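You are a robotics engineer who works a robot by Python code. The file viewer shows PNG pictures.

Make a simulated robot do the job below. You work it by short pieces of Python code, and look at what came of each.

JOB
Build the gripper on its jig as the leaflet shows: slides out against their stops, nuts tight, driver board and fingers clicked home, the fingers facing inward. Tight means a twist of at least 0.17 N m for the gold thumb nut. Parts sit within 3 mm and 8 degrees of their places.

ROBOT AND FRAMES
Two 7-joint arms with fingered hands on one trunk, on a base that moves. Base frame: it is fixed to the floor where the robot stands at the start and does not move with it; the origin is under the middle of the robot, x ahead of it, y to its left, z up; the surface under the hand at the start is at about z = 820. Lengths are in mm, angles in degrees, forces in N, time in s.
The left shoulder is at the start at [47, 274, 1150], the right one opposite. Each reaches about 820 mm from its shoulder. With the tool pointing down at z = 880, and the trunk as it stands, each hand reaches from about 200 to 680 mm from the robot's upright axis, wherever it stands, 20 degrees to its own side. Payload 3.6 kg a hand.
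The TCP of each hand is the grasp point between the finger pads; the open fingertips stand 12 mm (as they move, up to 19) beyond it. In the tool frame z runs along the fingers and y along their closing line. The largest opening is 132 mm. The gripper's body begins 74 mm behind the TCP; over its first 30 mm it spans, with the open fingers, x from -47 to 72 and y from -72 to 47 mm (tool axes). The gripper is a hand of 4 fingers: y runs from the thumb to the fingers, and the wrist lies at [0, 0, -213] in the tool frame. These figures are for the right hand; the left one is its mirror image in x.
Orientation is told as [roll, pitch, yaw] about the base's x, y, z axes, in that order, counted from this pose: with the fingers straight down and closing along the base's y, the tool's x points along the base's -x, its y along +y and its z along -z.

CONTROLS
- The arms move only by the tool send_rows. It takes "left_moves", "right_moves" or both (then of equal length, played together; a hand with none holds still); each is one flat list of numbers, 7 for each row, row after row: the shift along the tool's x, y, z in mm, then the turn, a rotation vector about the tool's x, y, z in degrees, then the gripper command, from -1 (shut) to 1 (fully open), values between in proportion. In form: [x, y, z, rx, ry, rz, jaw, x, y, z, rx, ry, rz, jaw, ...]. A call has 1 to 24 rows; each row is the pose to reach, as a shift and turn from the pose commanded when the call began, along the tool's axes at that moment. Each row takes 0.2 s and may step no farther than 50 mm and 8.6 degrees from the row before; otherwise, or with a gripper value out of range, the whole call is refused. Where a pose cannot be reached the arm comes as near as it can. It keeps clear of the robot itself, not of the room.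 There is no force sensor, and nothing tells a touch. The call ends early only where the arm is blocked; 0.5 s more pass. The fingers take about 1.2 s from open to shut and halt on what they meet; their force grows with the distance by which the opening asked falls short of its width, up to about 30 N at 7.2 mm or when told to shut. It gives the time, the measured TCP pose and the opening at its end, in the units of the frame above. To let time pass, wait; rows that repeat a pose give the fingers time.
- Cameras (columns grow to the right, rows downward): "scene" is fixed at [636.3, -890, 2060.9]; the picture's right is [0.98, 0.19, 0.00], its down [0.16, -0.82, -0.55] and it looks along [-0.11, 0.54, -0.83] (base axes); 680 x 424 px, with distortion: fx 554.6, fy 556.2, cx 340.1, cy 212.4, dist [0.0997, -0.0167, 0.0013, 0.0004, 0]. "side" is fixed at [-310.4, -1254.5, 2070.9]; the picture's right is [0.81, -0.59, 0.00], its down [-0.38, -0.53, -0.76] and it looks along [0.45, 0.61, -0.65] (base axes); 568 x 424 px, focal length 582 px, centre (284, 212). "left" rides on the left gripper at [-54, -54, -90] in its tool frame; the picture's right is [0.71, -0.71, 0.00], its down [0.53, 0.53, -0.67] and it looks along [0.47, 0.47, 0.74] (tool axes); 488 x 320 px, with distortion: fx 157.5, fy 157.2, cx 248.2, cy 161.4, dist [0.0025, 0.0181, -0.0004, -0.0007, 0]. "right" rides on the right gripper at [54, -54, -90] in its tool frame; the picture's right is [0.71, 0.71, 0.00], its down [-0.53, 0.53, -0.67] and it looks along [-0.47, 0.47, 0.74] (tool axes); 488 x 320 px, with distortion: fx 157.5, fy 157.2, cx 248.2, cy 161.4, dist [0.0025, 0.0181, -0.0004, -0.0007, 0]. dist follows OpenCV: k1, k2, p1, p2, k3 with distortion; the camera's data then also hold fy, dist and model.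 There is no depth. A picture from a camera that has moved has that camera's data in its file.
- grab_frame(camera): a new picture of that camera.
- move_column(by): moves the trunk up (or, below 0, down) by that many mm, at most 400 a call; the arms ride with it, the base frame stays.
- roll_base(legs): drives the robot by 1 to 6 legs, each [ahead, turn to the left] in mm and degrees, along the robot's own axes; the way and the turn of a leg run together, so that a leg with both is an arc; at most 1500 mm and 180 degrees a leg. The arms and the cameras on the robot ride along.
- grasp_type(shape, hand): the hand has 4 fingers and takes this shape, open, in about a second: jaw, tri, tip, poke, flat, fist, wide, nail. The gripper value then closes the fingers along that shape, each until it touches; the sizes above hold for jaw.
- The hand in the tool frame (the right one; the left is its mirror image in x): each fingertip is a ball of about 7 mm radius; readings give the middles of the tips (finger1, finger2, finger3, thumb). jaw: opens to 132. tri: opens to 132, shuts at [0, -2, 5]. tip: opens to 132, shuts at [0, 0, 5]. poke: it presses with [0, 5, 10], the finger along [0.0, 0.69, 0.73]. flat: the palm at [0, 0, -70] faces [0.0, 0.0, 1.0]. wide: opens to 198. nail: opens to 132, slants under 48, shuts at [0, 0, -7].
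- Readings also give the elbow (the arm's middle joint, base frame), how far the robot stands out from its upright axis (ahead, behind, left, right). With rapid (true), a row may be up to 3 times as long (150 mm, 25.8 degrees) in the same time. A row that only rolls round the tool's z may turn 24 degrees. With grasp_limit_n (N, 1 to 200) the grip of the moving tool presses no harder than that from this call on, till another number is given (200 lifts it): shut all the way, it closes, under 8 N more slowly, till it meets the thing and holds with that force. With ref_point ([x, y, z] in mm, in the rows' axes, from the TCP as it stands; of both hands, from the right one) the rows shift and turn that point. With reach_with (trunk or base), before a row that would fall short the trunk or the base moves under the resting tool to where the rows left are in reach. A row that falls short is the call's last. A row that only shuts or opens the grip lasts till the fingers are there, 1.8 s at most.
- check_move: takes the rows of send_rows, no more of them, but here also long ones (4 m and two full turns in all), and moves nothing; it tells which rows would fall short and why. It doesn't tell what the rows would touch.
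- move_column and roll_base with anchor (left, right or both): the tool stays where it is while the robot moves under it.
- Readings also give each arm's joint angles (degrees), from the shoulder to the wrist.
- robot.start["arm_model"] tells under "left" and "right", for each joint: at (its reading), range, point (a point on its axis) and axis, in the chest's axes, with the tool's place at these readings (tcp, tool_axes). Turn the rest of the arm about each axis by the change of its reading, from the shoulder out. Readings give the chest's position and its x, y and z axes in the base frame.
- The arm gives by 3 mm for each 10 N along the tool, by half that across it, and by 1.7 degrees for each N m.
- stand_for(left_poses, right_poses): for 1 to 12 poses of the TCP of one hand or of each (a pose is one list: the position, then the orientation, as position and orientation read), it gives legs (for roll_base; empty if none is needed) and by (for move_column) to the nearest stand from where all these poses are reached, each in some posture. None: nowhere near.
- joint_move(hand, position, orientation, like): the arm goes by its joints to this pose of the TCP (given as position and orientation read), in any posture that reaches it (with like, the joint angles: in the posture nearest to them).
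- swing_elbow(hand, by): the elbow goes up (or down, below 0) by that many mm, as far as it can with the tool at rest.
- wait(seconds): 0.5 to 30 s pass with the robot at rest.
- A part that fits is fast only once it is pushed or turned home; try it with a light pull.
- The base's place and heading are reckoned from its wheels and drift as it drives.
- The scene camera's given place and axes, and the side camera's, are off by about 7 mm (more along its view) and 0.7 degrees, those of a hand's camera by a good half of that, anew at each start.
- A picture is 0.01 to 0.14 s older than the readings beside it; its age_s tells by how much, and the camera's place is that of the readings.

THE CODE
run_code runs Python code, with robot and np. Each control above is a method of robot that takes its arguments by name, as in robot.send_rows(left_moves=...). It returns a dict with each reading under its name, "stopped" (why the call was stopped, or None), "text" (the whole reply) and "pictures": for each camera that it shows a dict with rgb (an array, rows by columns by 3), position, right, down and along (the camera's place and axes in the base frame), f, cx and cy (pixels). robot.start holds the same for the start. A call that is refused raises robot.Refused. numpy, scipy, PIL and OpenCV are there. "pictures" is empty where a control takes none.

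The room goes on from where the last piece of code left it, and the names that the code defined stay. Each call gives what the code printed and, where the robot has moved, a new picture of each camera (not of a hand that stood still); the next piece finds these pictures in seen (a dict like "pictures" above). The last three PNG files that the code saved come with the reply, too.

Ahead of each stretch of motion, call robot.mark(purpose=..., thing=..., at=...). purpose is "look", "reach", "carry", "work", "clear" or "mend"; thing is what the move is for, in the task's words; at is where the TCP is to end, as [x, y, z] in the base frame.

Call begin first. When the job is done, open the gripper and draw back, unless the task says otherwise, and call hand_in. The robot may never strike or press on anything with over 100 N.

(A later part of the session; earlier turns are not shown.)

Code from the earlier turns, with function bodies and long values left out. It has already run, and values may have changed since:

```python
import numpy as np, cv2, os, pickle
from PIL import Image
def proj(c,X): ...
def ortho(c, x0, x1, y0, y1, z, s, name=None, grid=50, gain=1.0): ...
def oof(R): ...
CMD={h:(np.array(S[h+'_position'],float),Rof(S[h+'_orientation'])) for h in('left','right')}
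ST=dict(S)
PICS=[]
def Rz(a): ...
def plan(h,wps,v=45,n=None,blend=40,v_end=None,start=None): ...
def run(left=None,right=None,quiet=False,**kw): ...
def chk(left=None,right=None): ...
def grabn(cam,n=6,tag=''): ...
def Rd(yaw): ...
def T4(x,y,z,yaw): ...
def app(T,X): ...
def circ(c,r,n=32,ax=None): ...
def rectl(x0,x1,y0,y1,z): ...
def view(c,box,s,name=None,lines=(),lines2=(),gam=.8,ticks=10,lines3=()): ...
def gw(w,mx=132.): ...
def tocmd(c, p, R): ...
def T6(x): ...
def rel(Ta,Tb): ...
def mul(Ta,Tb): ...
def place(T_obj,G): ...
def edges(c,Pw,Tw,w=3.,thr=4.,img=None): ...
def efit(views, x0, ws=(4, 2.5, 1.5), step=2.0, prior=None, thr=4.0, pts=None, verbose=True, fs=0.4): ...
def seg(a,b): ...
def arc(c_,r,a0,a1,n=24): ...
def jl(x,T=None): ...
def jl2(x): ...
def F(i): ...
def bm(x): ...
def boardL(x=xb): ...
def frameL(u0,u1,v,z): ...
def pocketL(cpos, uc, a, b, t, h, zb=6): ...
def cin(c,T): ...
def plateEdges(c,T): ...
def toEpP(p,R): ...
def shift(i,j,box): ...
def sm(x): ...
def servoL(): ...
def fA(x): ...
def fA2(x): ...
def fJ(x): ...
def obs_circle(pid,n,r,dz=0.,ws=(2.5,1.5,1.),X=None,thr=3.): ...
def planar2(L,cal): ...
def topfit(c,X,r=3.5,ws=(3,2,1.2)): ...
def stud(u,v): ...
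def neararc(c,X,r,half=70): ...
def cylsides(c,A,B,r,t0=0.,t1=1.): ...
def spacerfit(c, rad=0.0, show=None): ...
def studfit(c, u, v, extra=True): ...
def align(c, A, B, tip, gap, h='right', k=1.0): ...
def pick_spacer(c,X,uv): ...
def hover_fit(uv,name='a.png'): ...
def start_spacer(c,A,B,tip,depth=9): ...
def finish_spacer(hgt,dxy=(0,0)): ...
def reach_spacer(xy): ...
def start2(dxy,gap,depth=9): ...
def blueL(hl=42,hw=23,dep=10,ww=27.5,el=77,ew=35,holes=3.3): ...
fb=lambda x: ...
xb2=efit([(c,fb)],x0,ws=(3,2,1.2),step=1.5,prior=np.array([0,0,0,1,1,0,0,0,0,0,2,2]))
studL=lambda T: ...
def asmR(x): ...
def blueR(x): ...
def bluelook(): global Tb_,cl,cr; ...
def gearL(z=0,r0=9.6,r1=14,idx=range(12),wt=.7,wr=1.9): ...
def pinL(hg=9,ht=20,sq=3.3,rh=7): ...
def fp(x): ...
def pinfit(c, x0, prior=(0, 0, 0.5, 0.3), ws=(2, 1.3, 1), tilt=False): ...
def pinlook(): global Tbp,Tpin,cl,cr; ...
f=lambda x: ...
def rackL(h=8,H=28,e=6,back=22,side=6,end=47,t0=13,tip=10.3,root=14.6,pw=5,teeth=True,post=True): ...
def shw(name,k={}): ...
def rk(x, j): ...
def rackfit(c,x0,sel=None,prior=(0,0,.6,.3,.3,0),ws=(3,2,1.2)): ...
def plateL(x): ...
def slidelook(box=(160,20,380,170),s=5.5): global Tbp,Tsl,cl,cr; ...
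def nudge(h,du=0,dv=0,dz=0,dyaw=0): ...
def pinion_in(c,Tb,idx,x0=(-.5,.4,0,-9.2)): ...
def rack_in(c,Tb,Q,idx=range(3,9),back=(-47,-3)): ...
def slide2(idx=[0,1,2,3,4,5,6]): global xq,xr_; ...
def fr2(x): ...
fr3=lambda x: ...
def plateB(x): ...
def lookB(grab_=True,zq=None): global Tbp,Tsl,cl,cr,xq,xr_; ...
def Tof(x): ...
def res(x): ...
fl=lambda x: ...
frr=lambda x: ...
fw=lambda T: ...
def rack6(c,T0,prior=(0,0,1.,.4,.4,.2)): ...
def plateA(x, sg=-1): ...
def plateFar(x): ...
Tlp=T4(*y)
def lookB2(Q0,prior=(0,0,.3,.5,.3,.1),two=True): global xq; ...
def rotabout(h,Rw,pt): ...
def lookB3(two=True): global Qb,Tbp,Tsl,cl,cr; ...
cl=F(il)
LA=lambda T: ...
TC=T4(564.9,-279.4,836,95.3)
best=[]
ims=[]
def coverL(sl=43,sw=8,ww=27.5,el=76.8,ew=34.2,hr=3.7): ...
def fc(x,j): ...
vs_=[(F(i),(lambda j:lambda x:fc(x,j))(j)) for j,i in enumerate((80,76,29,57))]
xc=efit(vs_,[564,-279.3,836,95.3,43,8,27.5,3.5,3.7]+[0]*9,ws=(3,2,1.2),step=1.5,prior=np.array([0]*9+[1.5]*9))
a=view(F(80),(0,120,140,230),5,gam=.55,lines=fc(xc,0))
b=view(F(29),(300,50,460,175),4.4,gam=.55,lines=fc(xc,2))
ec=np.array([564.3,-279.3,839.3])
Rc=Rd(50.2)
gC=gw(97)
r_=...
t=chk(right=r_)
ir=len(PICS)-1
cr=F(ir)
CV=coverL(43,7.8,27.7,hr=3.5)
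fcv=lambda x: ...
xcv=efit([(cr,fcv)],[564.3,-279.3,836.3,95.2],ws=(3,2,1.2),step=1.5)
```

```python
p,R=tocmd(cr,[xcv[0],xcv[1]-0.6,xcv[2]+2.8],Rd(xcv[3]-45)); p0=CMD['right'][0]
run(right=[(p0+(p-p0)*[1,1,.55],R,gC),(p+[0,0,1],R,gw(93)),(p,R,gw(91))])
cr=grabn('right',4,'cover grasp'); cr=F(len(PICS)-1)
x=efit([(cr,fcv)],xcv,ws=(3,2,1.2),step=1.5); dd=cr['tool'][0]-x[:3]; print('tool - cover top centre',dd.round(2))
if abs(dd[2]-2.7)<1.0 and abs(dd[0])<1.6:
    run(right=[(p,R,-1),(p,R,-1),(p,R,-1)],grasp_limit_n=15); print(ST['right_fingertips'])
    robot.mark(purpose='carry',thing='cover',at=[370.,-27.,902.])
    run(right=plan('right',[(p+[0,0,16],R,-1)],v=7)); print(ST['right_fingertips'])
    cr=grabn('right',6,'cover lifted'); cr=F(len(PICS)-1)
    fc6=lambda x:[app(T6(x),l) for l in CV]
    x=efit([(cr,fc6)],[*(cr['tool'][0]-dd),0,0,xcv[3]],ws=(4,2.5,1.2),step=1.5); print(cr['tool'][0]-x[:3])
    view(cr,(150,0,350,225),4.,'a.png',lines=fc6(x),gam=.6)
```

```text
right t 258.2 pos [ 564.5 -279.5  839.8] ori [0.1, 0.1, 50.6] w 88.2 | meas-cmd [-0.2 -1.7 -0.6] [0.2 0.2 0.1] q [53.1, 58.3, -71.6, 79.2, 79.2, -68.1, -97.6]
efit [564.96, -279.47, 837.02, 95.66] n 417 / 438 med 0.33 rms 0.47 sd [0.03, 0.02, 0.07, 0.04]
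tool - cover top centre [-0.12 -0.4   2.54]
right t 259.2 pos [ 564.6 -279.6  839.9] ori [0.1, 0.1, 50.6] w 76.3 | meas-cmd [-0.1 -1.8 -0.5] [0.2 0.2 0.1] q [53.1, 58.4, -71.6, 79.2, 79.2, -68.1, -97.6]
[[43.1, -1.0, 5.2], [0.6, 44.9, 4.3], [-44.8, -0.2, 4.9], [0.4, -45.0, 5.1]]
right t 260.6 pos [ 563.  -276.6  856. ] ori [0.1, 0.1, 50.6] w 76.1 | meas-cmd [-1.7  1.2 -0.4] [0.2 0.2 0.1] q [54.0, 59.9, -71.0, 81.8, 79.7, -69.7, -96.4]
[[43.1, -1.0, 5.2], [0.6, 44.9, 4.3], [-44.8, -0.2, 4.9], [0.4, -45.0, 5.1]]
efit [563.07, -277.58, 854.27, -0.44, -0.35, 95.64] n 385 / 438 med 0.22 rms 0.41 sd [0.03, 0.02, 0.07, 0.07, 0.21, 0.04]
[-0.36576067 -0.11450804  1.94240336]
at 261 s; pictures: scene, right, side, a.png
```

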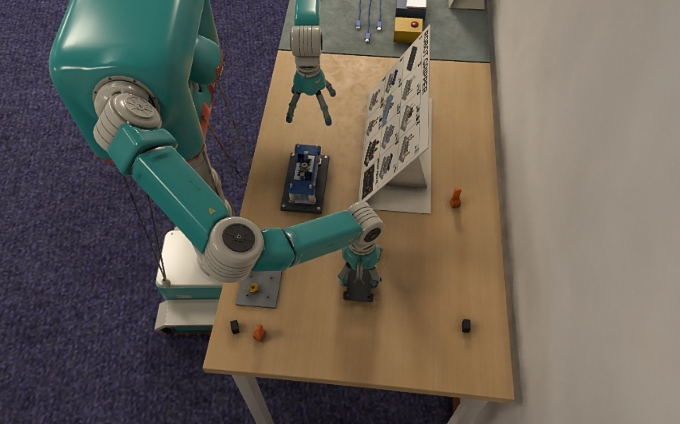

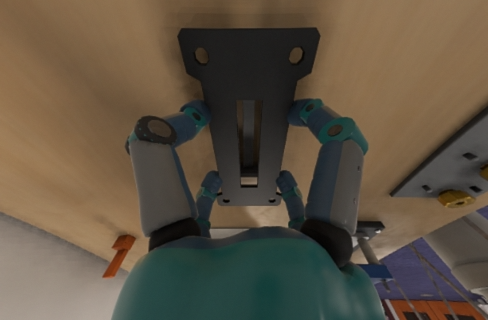

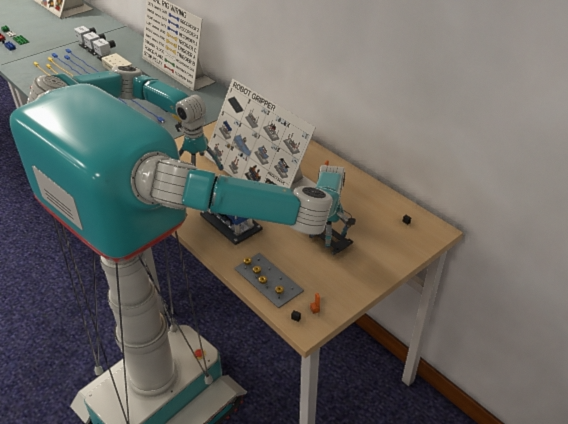

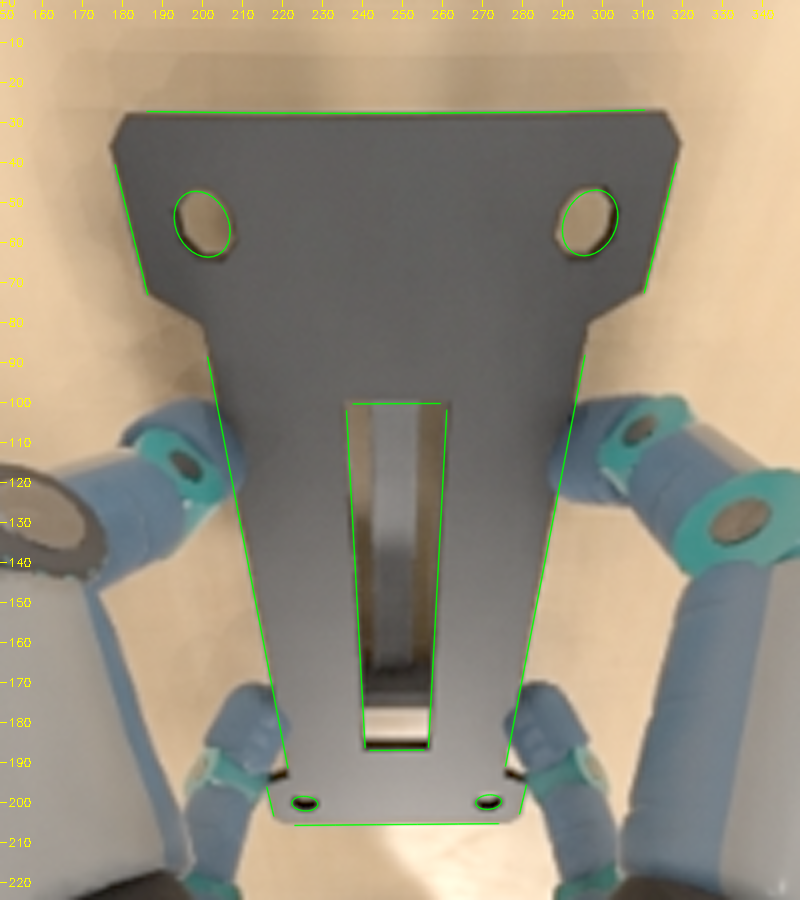

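```python
Gc=rel(cr['tool'],T6(x))
TBR=T4(370.6,-26.9,894.4,95.4)   # guide plate top, as the right camera sees it
pe,Re=place(mul(TBR,T4(0,0,27,0)),Gc); print(pe,oof(Re))
r_=plan('right',[([535,-272,910],None,-1),([395,-185,940],Re,-1),([pe[0],pe[1],940],Re,-1),(pe,Re,-1)],v=36,blend=35,v_end=4)
print(len(r_)); t=chk(right=r_)
if 'every row' in t: r=run(right=r_)
def coverlook():
    global cr,cl,Tcv
    cr=grabn('right',8,'cover over studs'); ir=len(PICS)-1; cr=F(ir)
    cl=grabn('left',8,'cover over studs'); il=len(PICS)-1; cl=F(il); print(ir,il)
    Tcv=mul(cr['tool'],Gc); yb=np.degrees(np.arctan2(Tcv[1][1,0],Tcv[1][0,0])); print(Tcv[0].round(2),round(yb,2))
    x=efit([(cr,fc6)],[*Tcv[0],0,0,yb],ws=(3,2,1.2),step=1.5); Tcv=T6(x)
    sL=lambda T:[app(T,circ([a,b,12.5],2.3)) for a in(-66,66) for b in(-25,25)]+[app(T,rectl(s*35.4-4.8,s*35.4+4.8,-4.8,4.8,17.5)) for s in(-1,1)]+[app(T,circ([0,0,10.2],7))]+[app(T,l) for l in blueL(*xb2[6:],holes=0)[6:8]]
    a=view(cr,(165,5,335,215),4.2,lines=fc6(x),lines2=sL(TBR),gam=.6)
    Image.fromarray(np.hstack([a,view(cr,(165,5,335,215),4.2,gam=.6)])).save('a.png')
    view(cl,(215,155,280,235),10,'b.png',lines=[app(mul(Tlp,rel(TBR,Tcv)),l) for l in CV],lines2=sL(Tlp)[2:4],gam=.7)
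coverlook()
```

```text
[370.24550588 -27.02791736 923.34365502] [ 0.69678282 -0.10950942 50.33387203]
14
every row is in reach
right t 263.8 pos [370.6 -27.4 921.4] ori [0.6, 0.0, 50.5] w 76.0 | meas-cmd [ 0.4 -0.4 -1.9] [-0.1 -0.   0.2] q [64.5, 36.1, -74.7, 115.1, 70.2, -87.8, -39.3]
152 153
[370.33 -27.22 919.87] 95.6
efit [370.42, -27.89, 919.82, -0.1, 0.3, 95.54] n 361 / 438 med 0.21 rms 0.39 sd [0.03, 0.03, 0.08, 0.07, 0.21, 0.04]
at 264 s; pictures: scene, right, side, a.png, b.png
```

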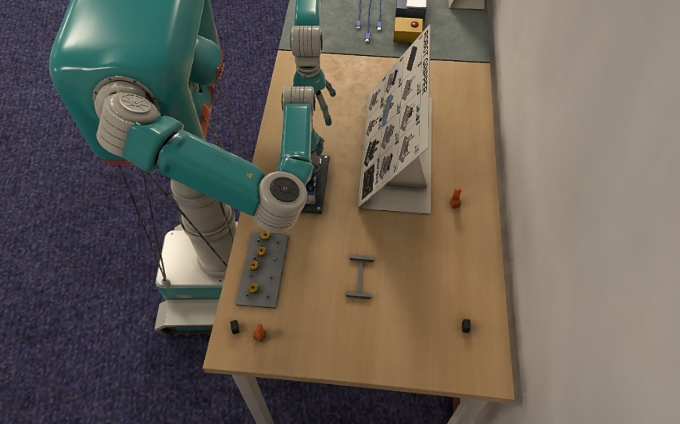

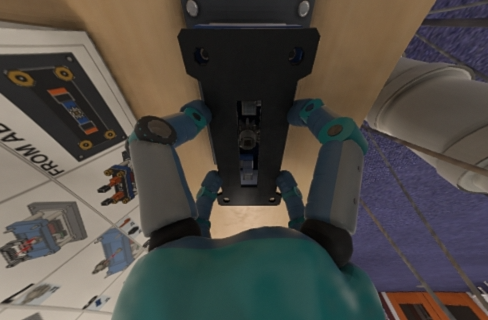

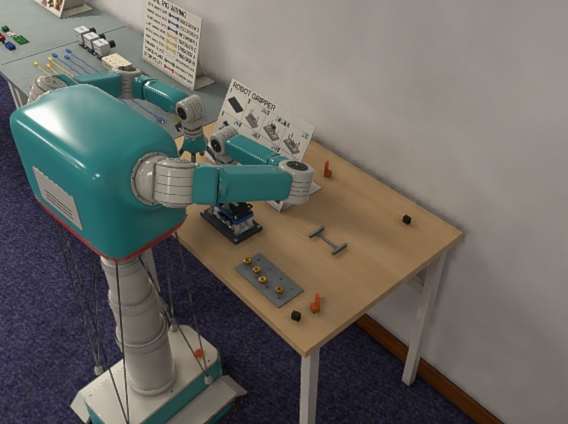

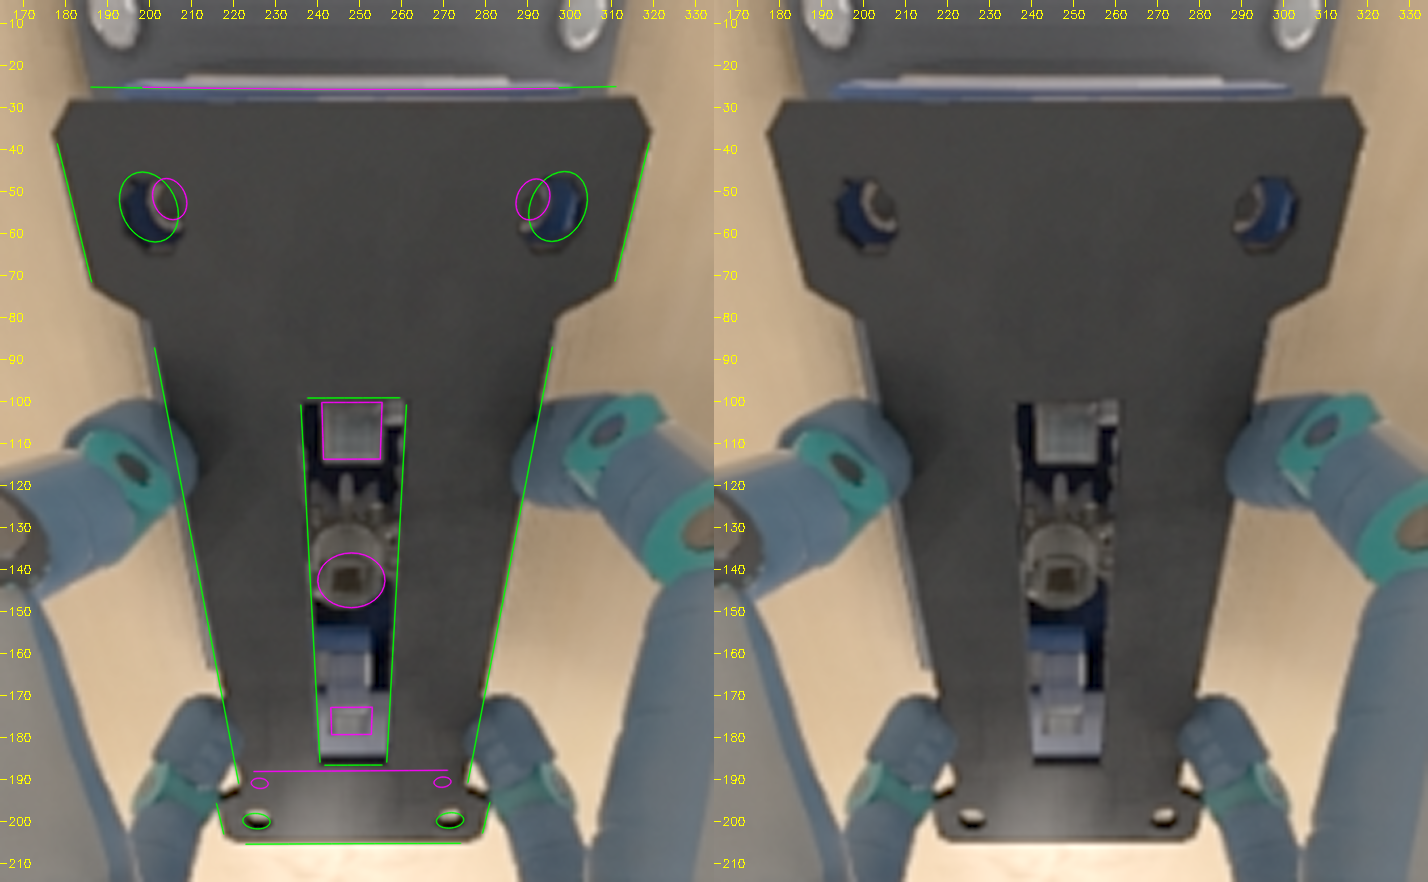

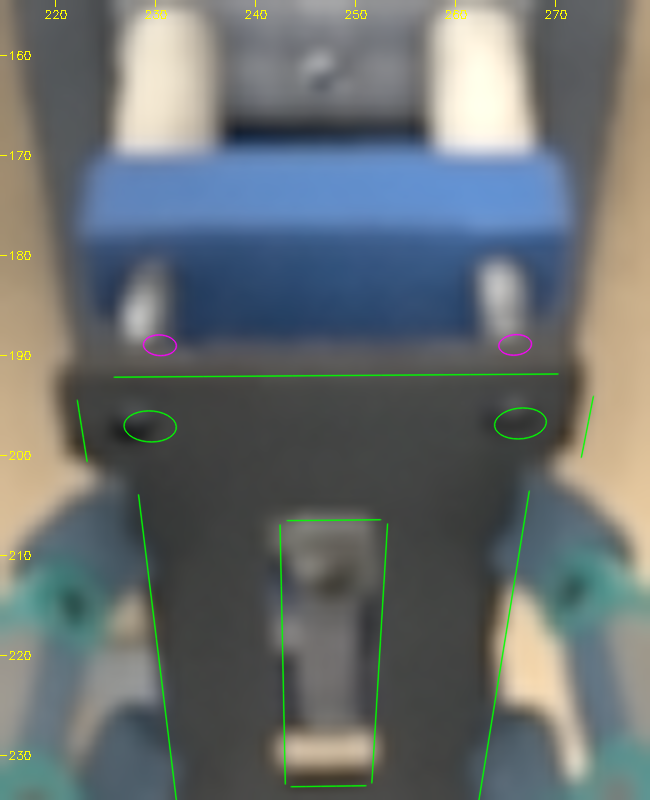

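```python
p,R=nudge('right',0.8,-0.2,-7.0,-0.1)
run(right=plan('right',[(p,R,-1)],v=4))
def coverlook():
    global cr,cl,Tcv
    cr=grabn('right',8,'cover over studs'); ir=len(PICS)-1; cr=F(ir)
    cl=grabn('left',8,'cover over studs'); il=len(PICS)-1; cl=F(il); print(ir,il)
    Tcv=mul(cr['tool'],Gc); yb=np.degrees(np.arctan2(Tcv[1][1,0],Tcv[1][0,0])); print(Tcv[0].round(2),round(yb,2))
    sL=lambda T:[app(T,circ([a,b,12.5],2.3)) for a in(-66,66) for b in(-25,25)]+[app(T,rectl(s*35.4-4.8,s*35.4+4.8,-4.8,4.8,17.5)) for s in(-1,1)]+[app(T,circ([0,0,10.2],7))]
    tipm=[app(Tcv,circ([a,b,(906.9-Tcv[0][2])],2.3)) for a in(-66,66) for b in(-25,25)]
    a=view(cr,(180,15,320,75),8,lines=[app(Tcv,l) for l in CV],lines2=tipm,gam=.55)
    Image.fromarray(np.vstack([a,view(cr,(180,15,320,75),8,gam=.5)])).save('a.png')
    Image.fromarray(np.hstack([view(cr,(205,90,295,215),6.4,lines=[app(Tcv,l) for l in CV],gam=.55),view(cl,(215,155,280,235),10,gam=.6)])).save('b.png')
coverlook()
```

```text
right t 265.1 pos [370.7 -27.4 915.9] ori [0.7, 0.1, 50.0] w 76.0 | meas-cmd [ 0.3 -1.2 -0.4] [-0.2  0.1 -0.2] q [64.0, 35.8, -75.1, 114.4, 69.6, -87.3, -39.2]
154 155
[371.12 -27.09 913.52] 95.09
at 265 s; pictures: scene, right, side, a.png, b.png
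```

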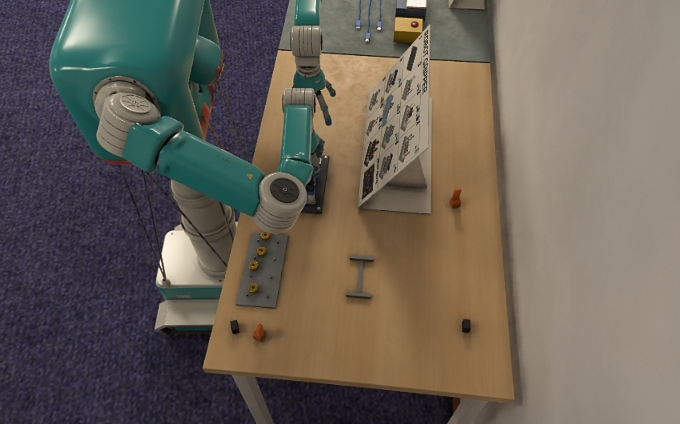

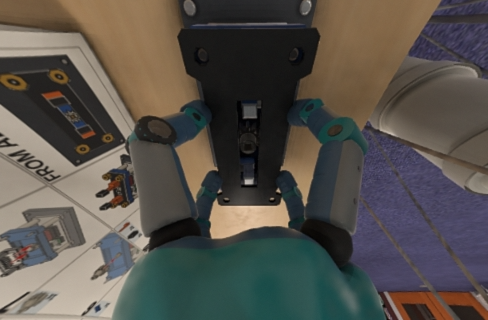

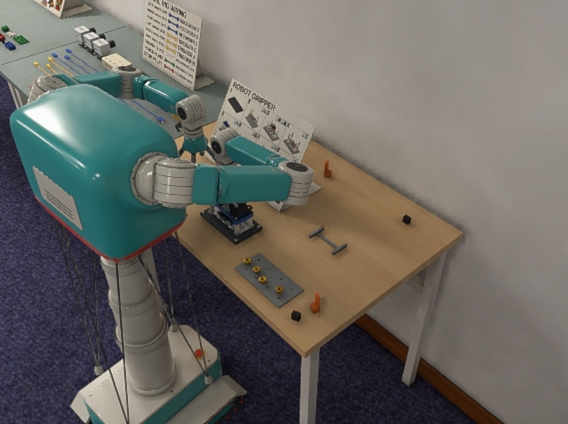

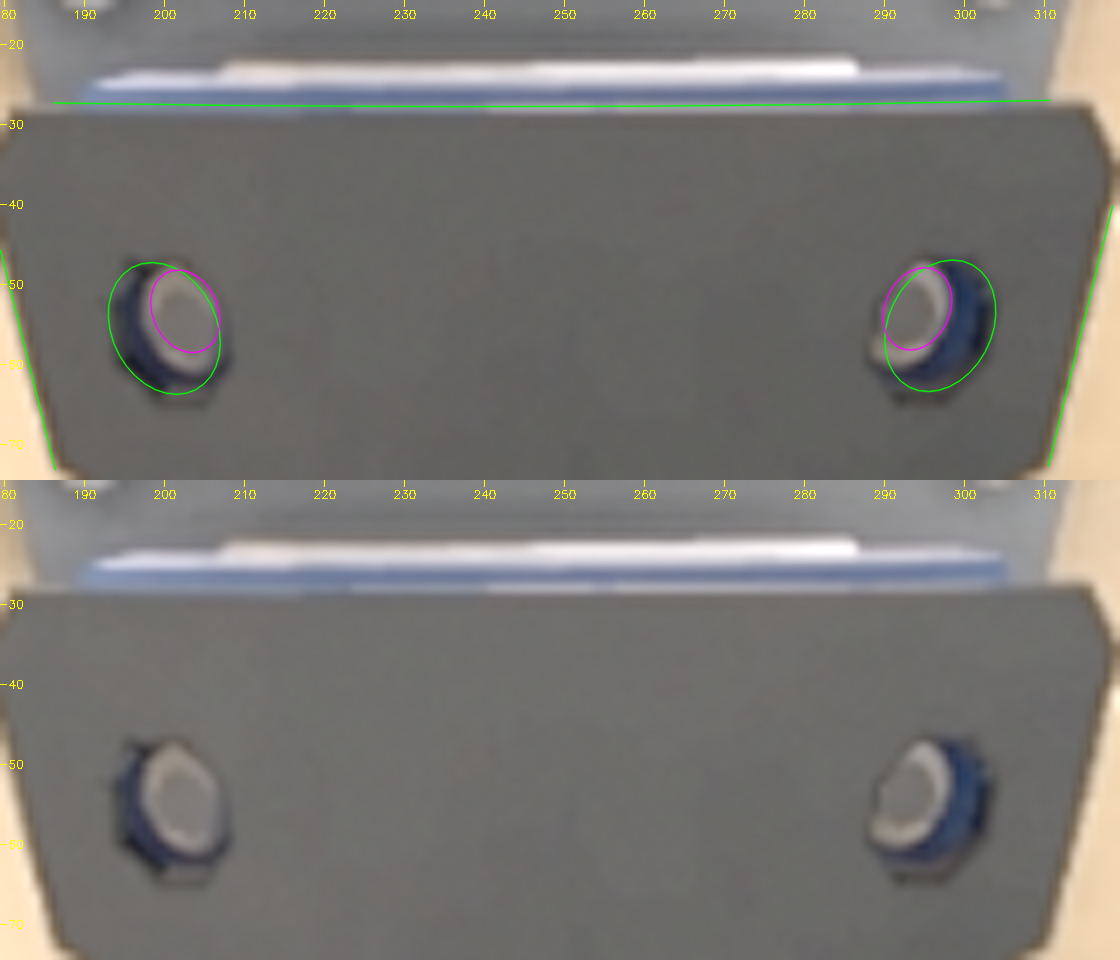

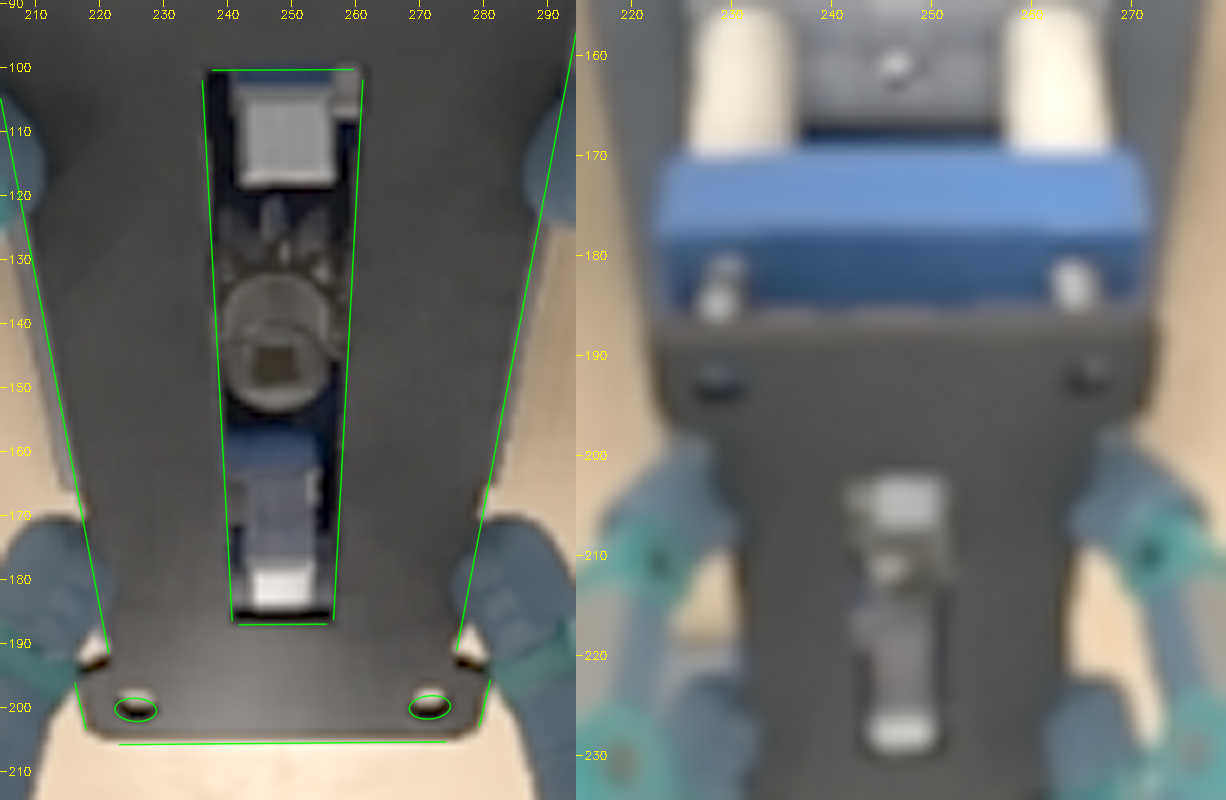

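```python
p,R=nudge('right',0.,0.15,0,0.45)
run(right=[(p-[0,0,.7],R,-1),(p-[0,0,2.2],R,-1),(p-[0,0,4],R,-1),(p-[0,0,6],R,-1),(p-[0,0,8.5],R,-1)]); print(ST['right_fingertips'])
coverlook()
```

```text
right t 266.6 pos [369.2 -27.4 907.6] ori [0.7, 0.1, 50.6] w 71.4 | meas-cmd [-1.  -1.2 -0.2] [-0.2  0.1 -0.1] q [63.3, 35.5, -75.9, 113.9, 68.5, -86.6, -39.8]
[[41.4, 0.1, 5.7], [-0.6, 41.9, 5.1], [-42.0, -0.3, 5.8], [-0.2, -42.8, 5.5]]
156 157
[369.48 -27.56 905.53] 95.61
at 267 s; pictures: scene, right, side, a.png, b.png
```

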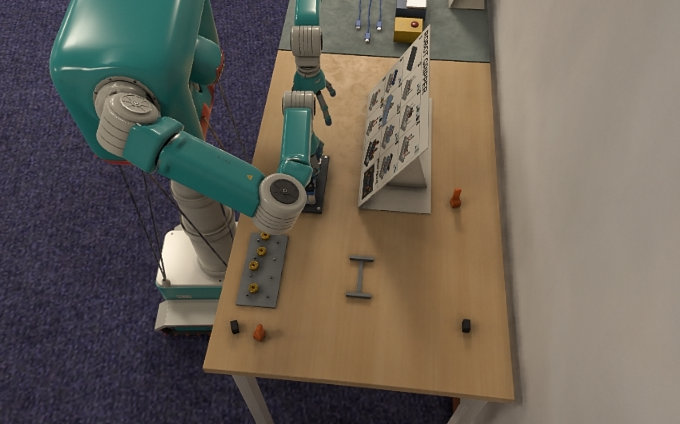

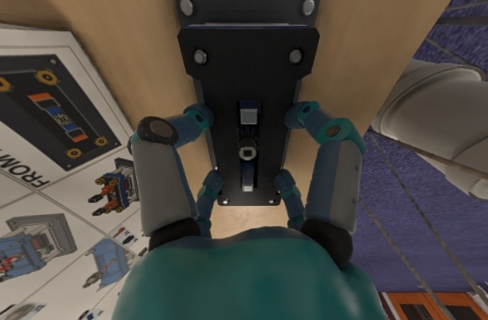

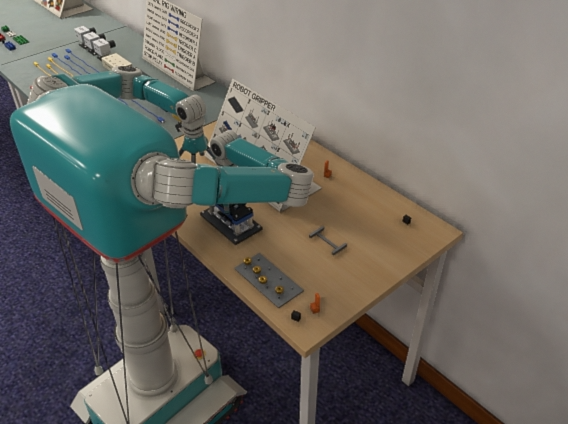

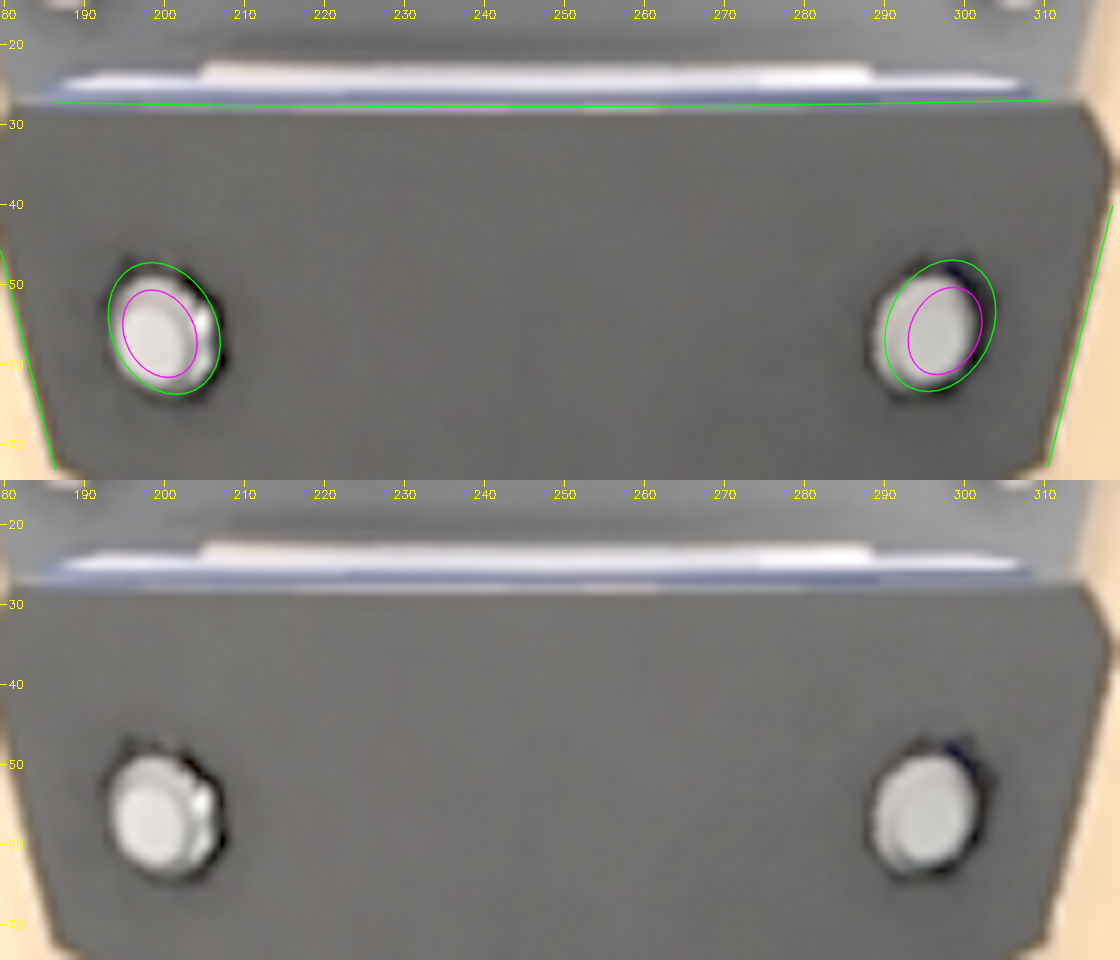

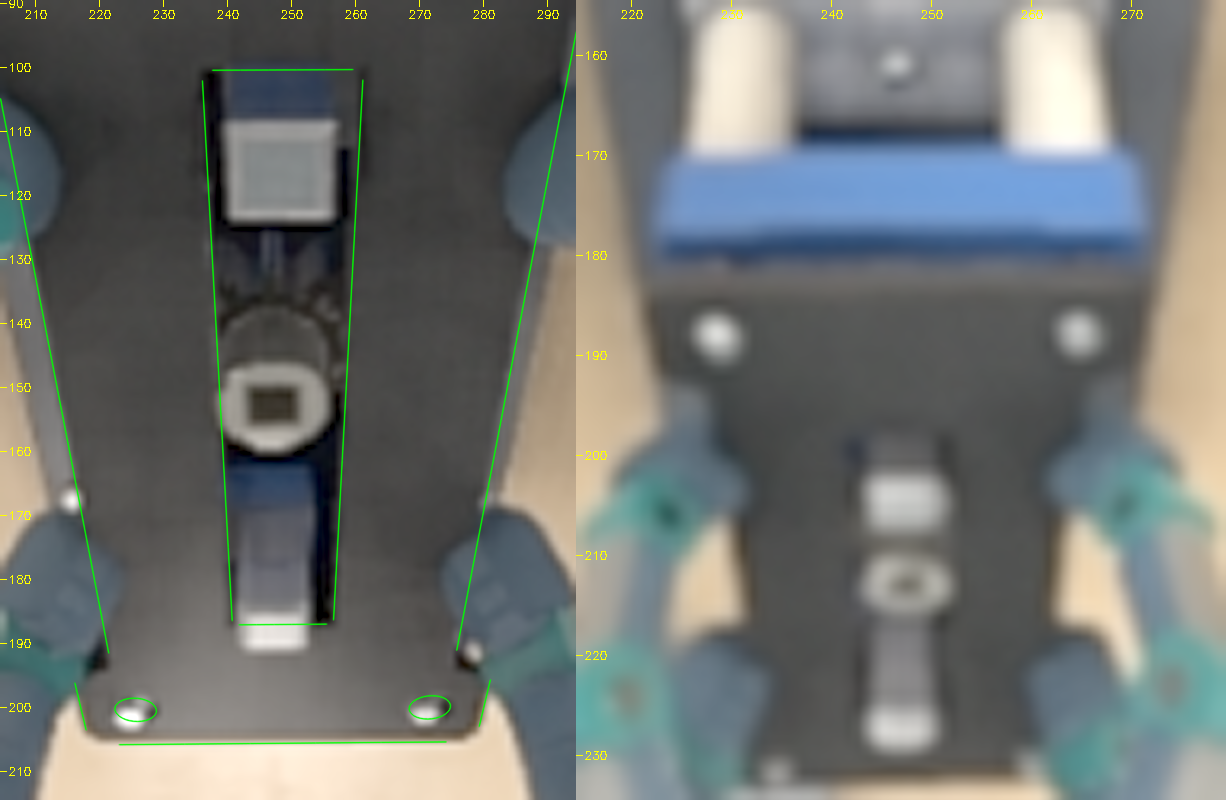

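```python
p,R=nudge('right',0.,-0.6,-2.5,0)
run(right=[(p+[0,0,1.2],R,-1),(p,R,-1)],quiet=True)
robot.mark(purpose='clear',thing='cover',at=[float(p[0]),float(p[1]),940.])
run(right=[(p,R,gw(98))]); print(ST['right_fingertips'])
cr=grabn('right',8,'cover released'); ir=len(PICS)-1; cr=F(ir)
cl=grabn('left',8,'cover released'); il=len(PICS)-1; cl=F(il); print(ir,il)
fc6b=lambda x:[app(T6(x),l) for l in CV[4:8]+CV[8:10]+CV[11:]]
x=efit([(cr,fc6b)],[370.5,-26.8,898.6,0,0,95.4],ws=(3,2,1.2),step=1.5)
view(cr,(150,0,350,225),4.,'a.png',lines=fc6b(x),gam=.6); view(cl,(215,155,280,235),10,'b.png',gam=.6)
```

```text
right t 268.6 pos [369.7 -26.6 905.7] ori [0.7, 0.2, 50.6] w 97.8 | meas-cmd [-1.1 -0.4  0.4] [-0.2  0.2 -0.1] q [63.1, 35.4, -76.1, 113.7, 68.3, -86.4, -40.0]
[[55.9, 0.4, 5.0], [-0.2, 56.0, 5.6], [-55.9, 0.2, 5.7], [0.0, -56.4, 5.6]]
158 159
efit [369.68, -26.65, 900.06, -0.43, -0.41, 95.42] n 302 / 339 med 0.23 rms 0.36 sd [0.04, 0.13, 0.09, 0.08, 0.27, 0.05]
at 269 s; pictures: scene, right, side, a.png, b.png
```

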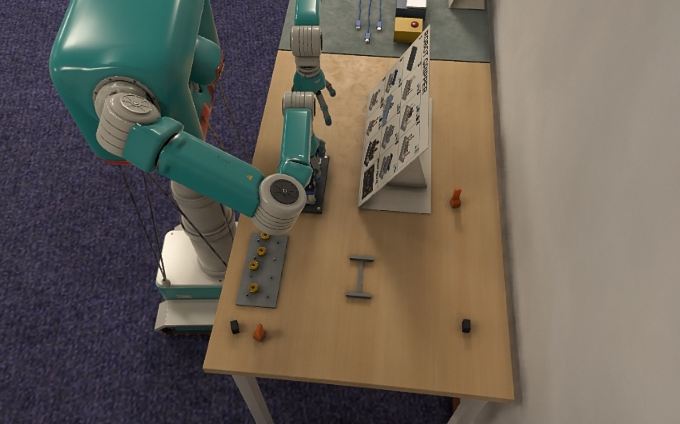

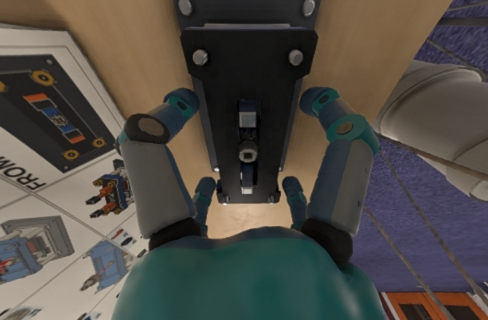

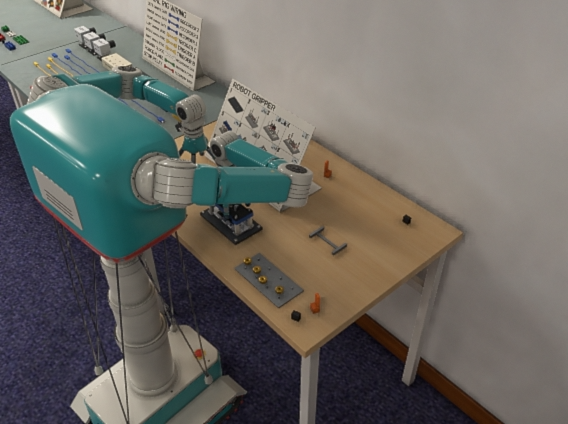

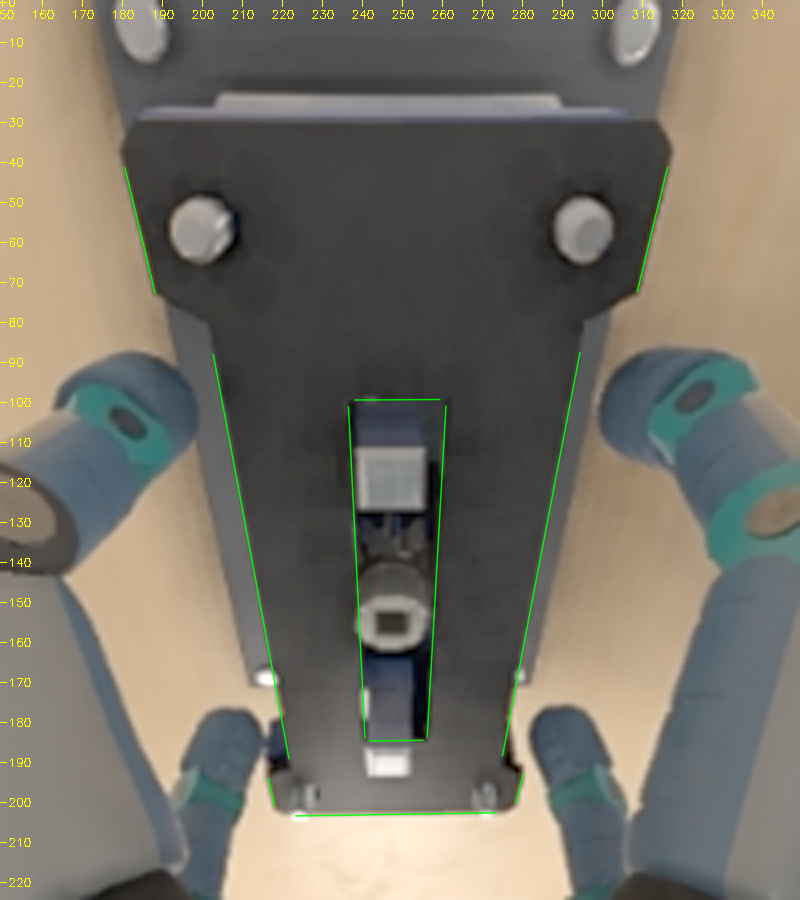

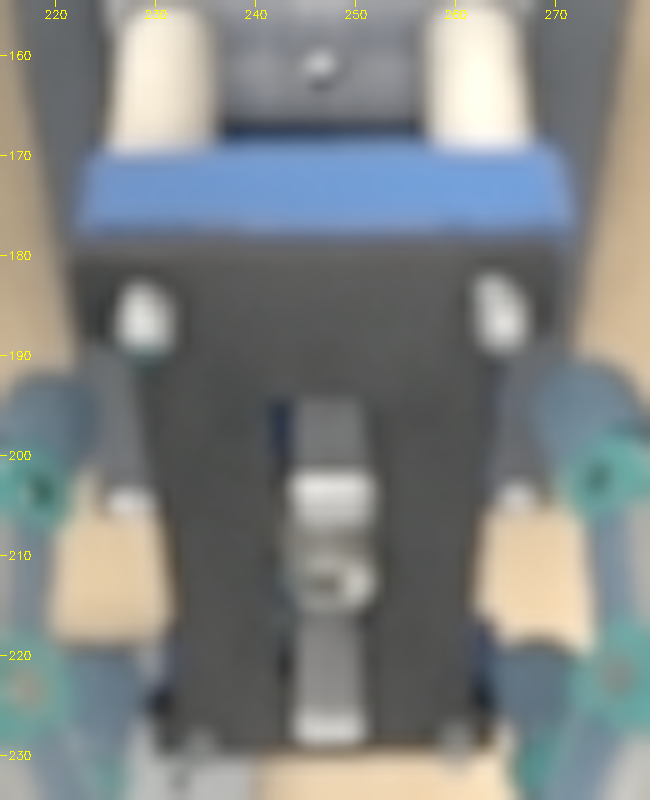

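```python
NUT={'n1':[310.3,-216.4],'n2':[313,-262.1],'n3':[304.4,-304.8],'n4':[320.5,-363.2]}
ims=[]
for i,k in ((138,'n1'),(138,'n2'),(138,'n3'),(73,'n3'),(76,'n4'),(145,'n1'),(66,'n1'),(67,'n2')):
    c=F(i); q=proj(c,[[*NUT[k],836]])[0]
    try:
        im=view(c,(q[0]-24,q[1]-24,q[0]+24,q[1]+24),8,gam=.7); o=np.zeros((384,384,3),np.uint8); o[:im.shape[0],:im.shape[1]]=im[:384,:384]
    except Exception as ex: o=np.zeros((384,384,3),np.uint8)
    ims.append(o)
Image.fromarray(np.vstack([np.hstack(ims[:4]),np.hstack(ims[4:])])).save('a.png')
c=F(9); Image.fromarray(view(c,(170,0,300,120),7)[::-1,::-1]).save('b.png')
p,R=CMD['right']
for rows in ([0,0,0.3,0,0,23,0.5],[0,0,1.5,0,0,23,0.5],[0,0,5,0,0,23,0.5]):
    try: print(robot.check_move(right_moves=rows)['text'][:200])
    except Exception as ex: print('refused',ex)
print([ (k,ST[k]) for k in ST if 'allow' in k])
```

```text
every row is in reach
right fingertips at the last pose, as now bent (base frame): [[321.0, -52.0, 899.0], [345.0, 23.0, 900.0], [420.0, 0.0, 899.0], [397.0, -76.0, 899.0]]
every row is in reach
right fingertips at the last pose, as now bent (base frame): [[321.0, -52.0, 898.0], [345.0, 23.0, 899.0], [420.0, 0.0, 898.0], [397.0, -76.0, 897.0]]
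every row is in reach
right fingertips at the last pose, as now bent (base frame): [[321.0, -52.0, 895.0], [345.0, 23.0, 895.0], [420.0, 0.0, 894.0], [397.0, -76.0, 894.0]]
[("left joints allow a turn about the tool's z of", [300.0, -50.0]), ("right joints allow a turn about the tool's z of", [230.0, -140.0])]
at 269 s; pictures: scene, side, a.png, b.png
```

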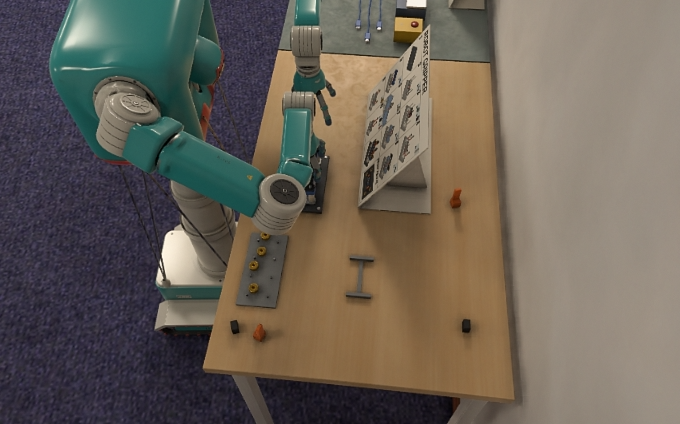

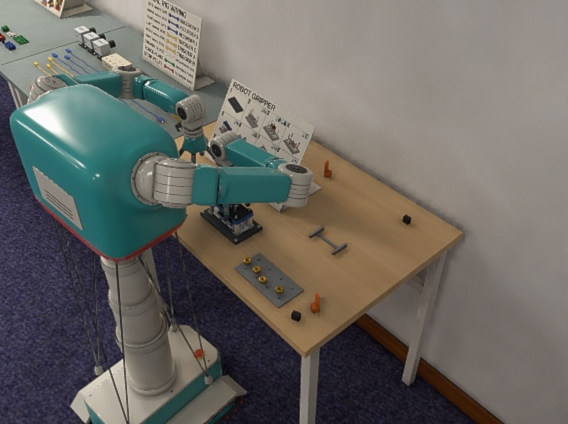

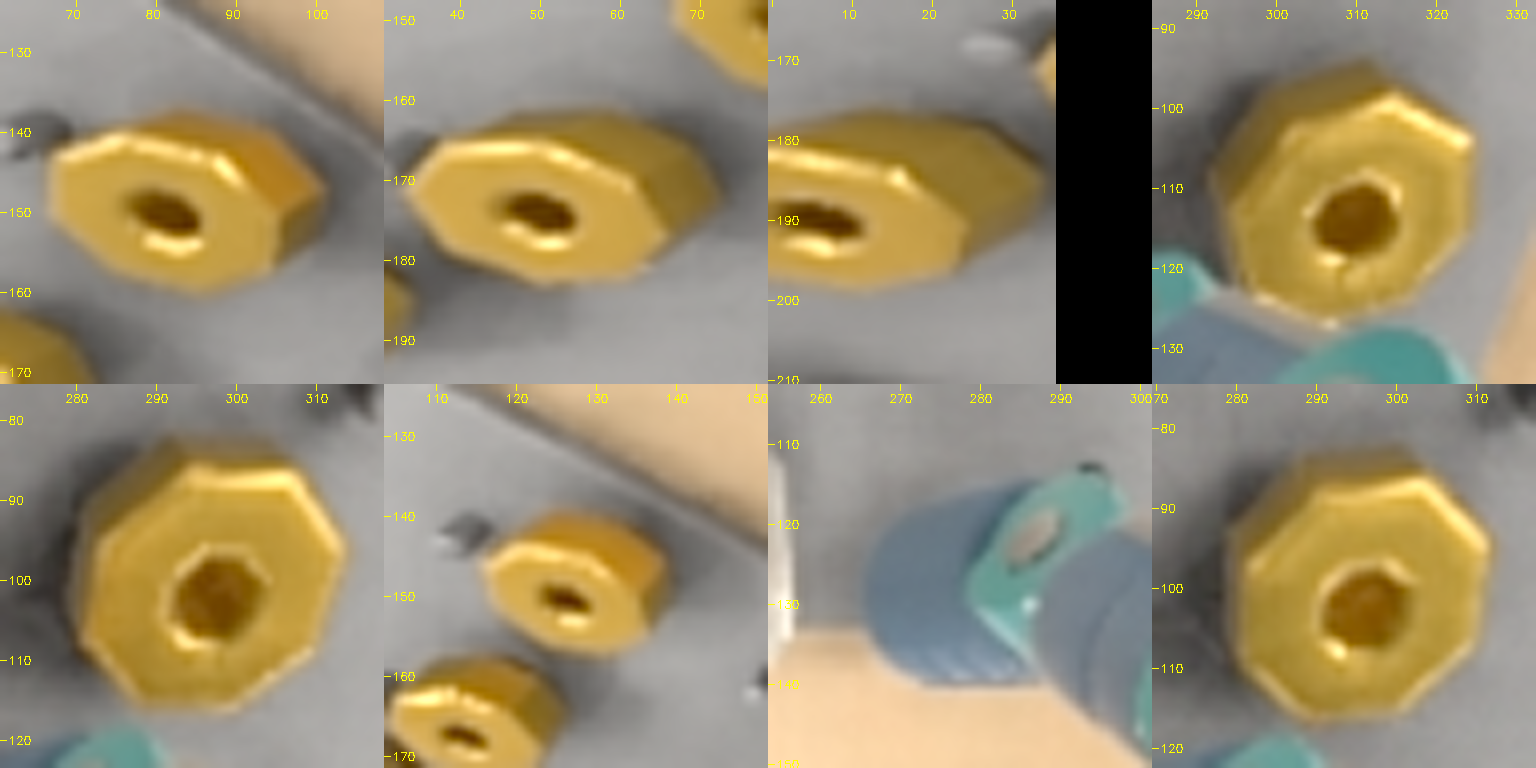

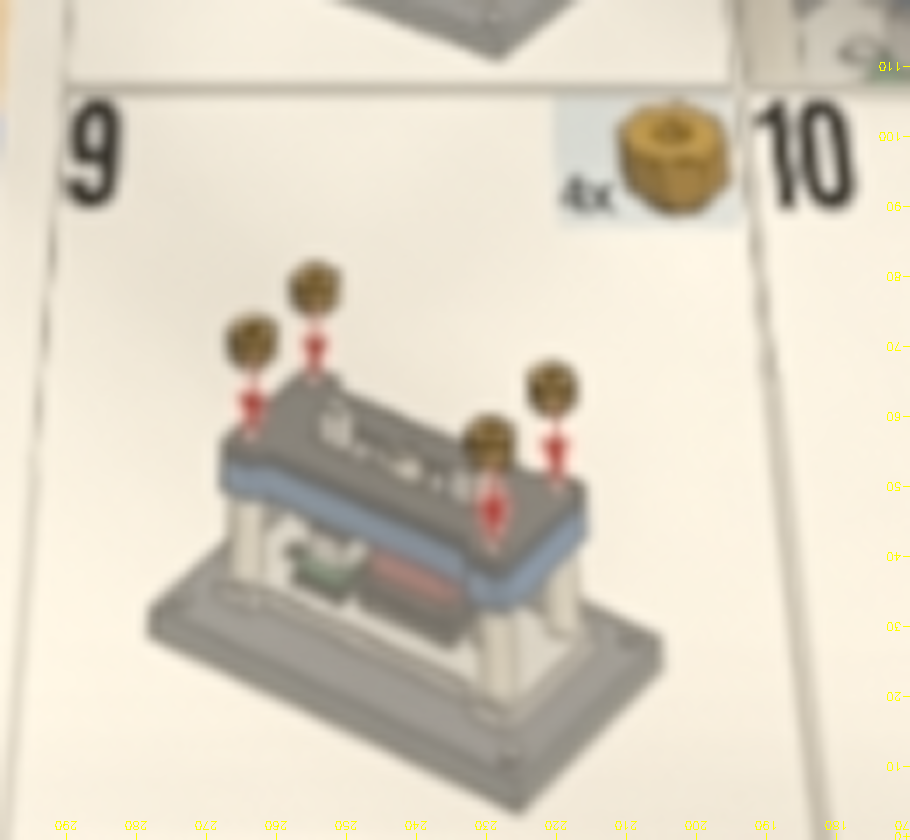

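```python
def octL(a,z=0,idx=range(8),m=.12):
    t=a*np.tan(np.pi/8)*(1-2*m); return [np.array([[a,-t,z],[a,t,z]])@Rz(45*k).T for k in idx]
def nut_edges(c,T,a,th,hole=3.6):
    # silhouette: far top edges (below the chamfer), near bottom edges; plus the hole
    d=np.array(c['position'])-T[0]; L=[circ([0,0,-.6],hole)]
    for k in range(8):
        n=T[1]@Rz(45*k)@[1,0,0]; s=n@d-a
        L+=octL(a,-th if s>0 else -.9,[k])
    return [app(T,l) for l in L]
def nutfit(c,X,a=11.3,th=10,free=False,prior=(0,0,.7,0),yaws=np.arange(0,45,7.5),ws=(2.5,1.5,1),verbose=True):
    best=None
    for y0 in yaws:
        # score by edge strength
        L=nut_edges(c,T4(X[0],X[1],X[2],y0),a,th); A=np.concatenate([np.linspace(l[0],l[-1],8) for l in L[1:]]); B=np.concatenate([[(l[-1]-l[0])/np.linalg.norm(l[-1]-l[0])]*8 for l in L[1:]])
        f=lambda x:nut_edges(c,T4(*x[:4]),*(x[4:6] if free else (a,th)))
        x=efit([(c,f)],[X[0],X[1],X[2],y0]+([a,th] if free else []),ws=ws,step=.8,prior=np.array(list(prior)+([0,0] if free else [])),verbose=False)
        L=f(x); A=np.concatenate([np.linspace(l[0],l[-1],8) for l in L[1:]]); B=np.concatenate([[(l[-1]-l[0])/np.linalg.norm(l[-1]-l[0])]*8 for l in L[1:]])
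        m,n,ok=edges(c,A,B,1.5,4.,c.get('eimg')); e=np.where(ok,np.minimum(np.abs(((proj(c,A)-m)*n).sum(1)),1),1).mean()
        if best is None or e<best[0]: best=(e,x,L)
    if verbose: print('nut',best[1].round(2),'yaw mod 45',round(best[1][3]%45,1),'err',round(best[0],2))
    return best[1],best[2]
ims=[]
for i,k in ((138,'n1'),(145,'n1'),(138,'n2'),(67,'n2'),(73,'n3'),(145,'n3'),(76,'n4'),(141,'n4')):
    c=F(i); print(i,k,end=' '); x,L=nutfit(c,[*NUT[k],841],free=True,prior=(0,0,1.5,0)); q=proj(c,[[*NUT[k],836]])[0]
    ims.append(view(c,(q[0]-24,q[1]-24,q[0]+24,q[1]+24),8,gam=.7,lines=L)[:384,:384])
Image.fromarray(np.vstack([np.hstack(ims[:4]),np.hstack(ims[4:])])).save('a.png')
```

```text
138 n1 nut [ 309.74 -217.17  840.98   31.89   11.07   10.38] yaw mod 45 31.9 err 0.24
145 n1 nut [ 309.43 -217.54  840.98   32.32   10.95   10.31] yaw mod 45 32.3 err 0.2
138 n2 nut [ 312.39 -263.    840.96   10.16   11.3     9.99] yaw mod 45 10.2 err 0.12
67 n2 nut [ 312.65 -261.66  841.05    9.44   10.95   11.34] yaw mod 45 9.4 err 0.22
73 n3 nut [ 304.73 -304.46  841.05   27.69   10.43   12.21] yaw mod 45 27.7 err 0.42
145 n3 nut [ 304.15 -305.67  840.97   24.92   10.55   10.79] yaw mod 45 24.9 err 0.3
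76 n4 nut [ 320.58 -363.12  841.06   48.41   10.87   11.3 ] yaw mod 45 3.4 err 0.24
141 n4 nut [ 3.2115e+02 -3.6304e+02  8.4099e+02 -5.0000e-02  1.1140e+01  1.2550e+01] yaw mod 45 45.0 err 0.26
at 269 s; pictures: a.png
```

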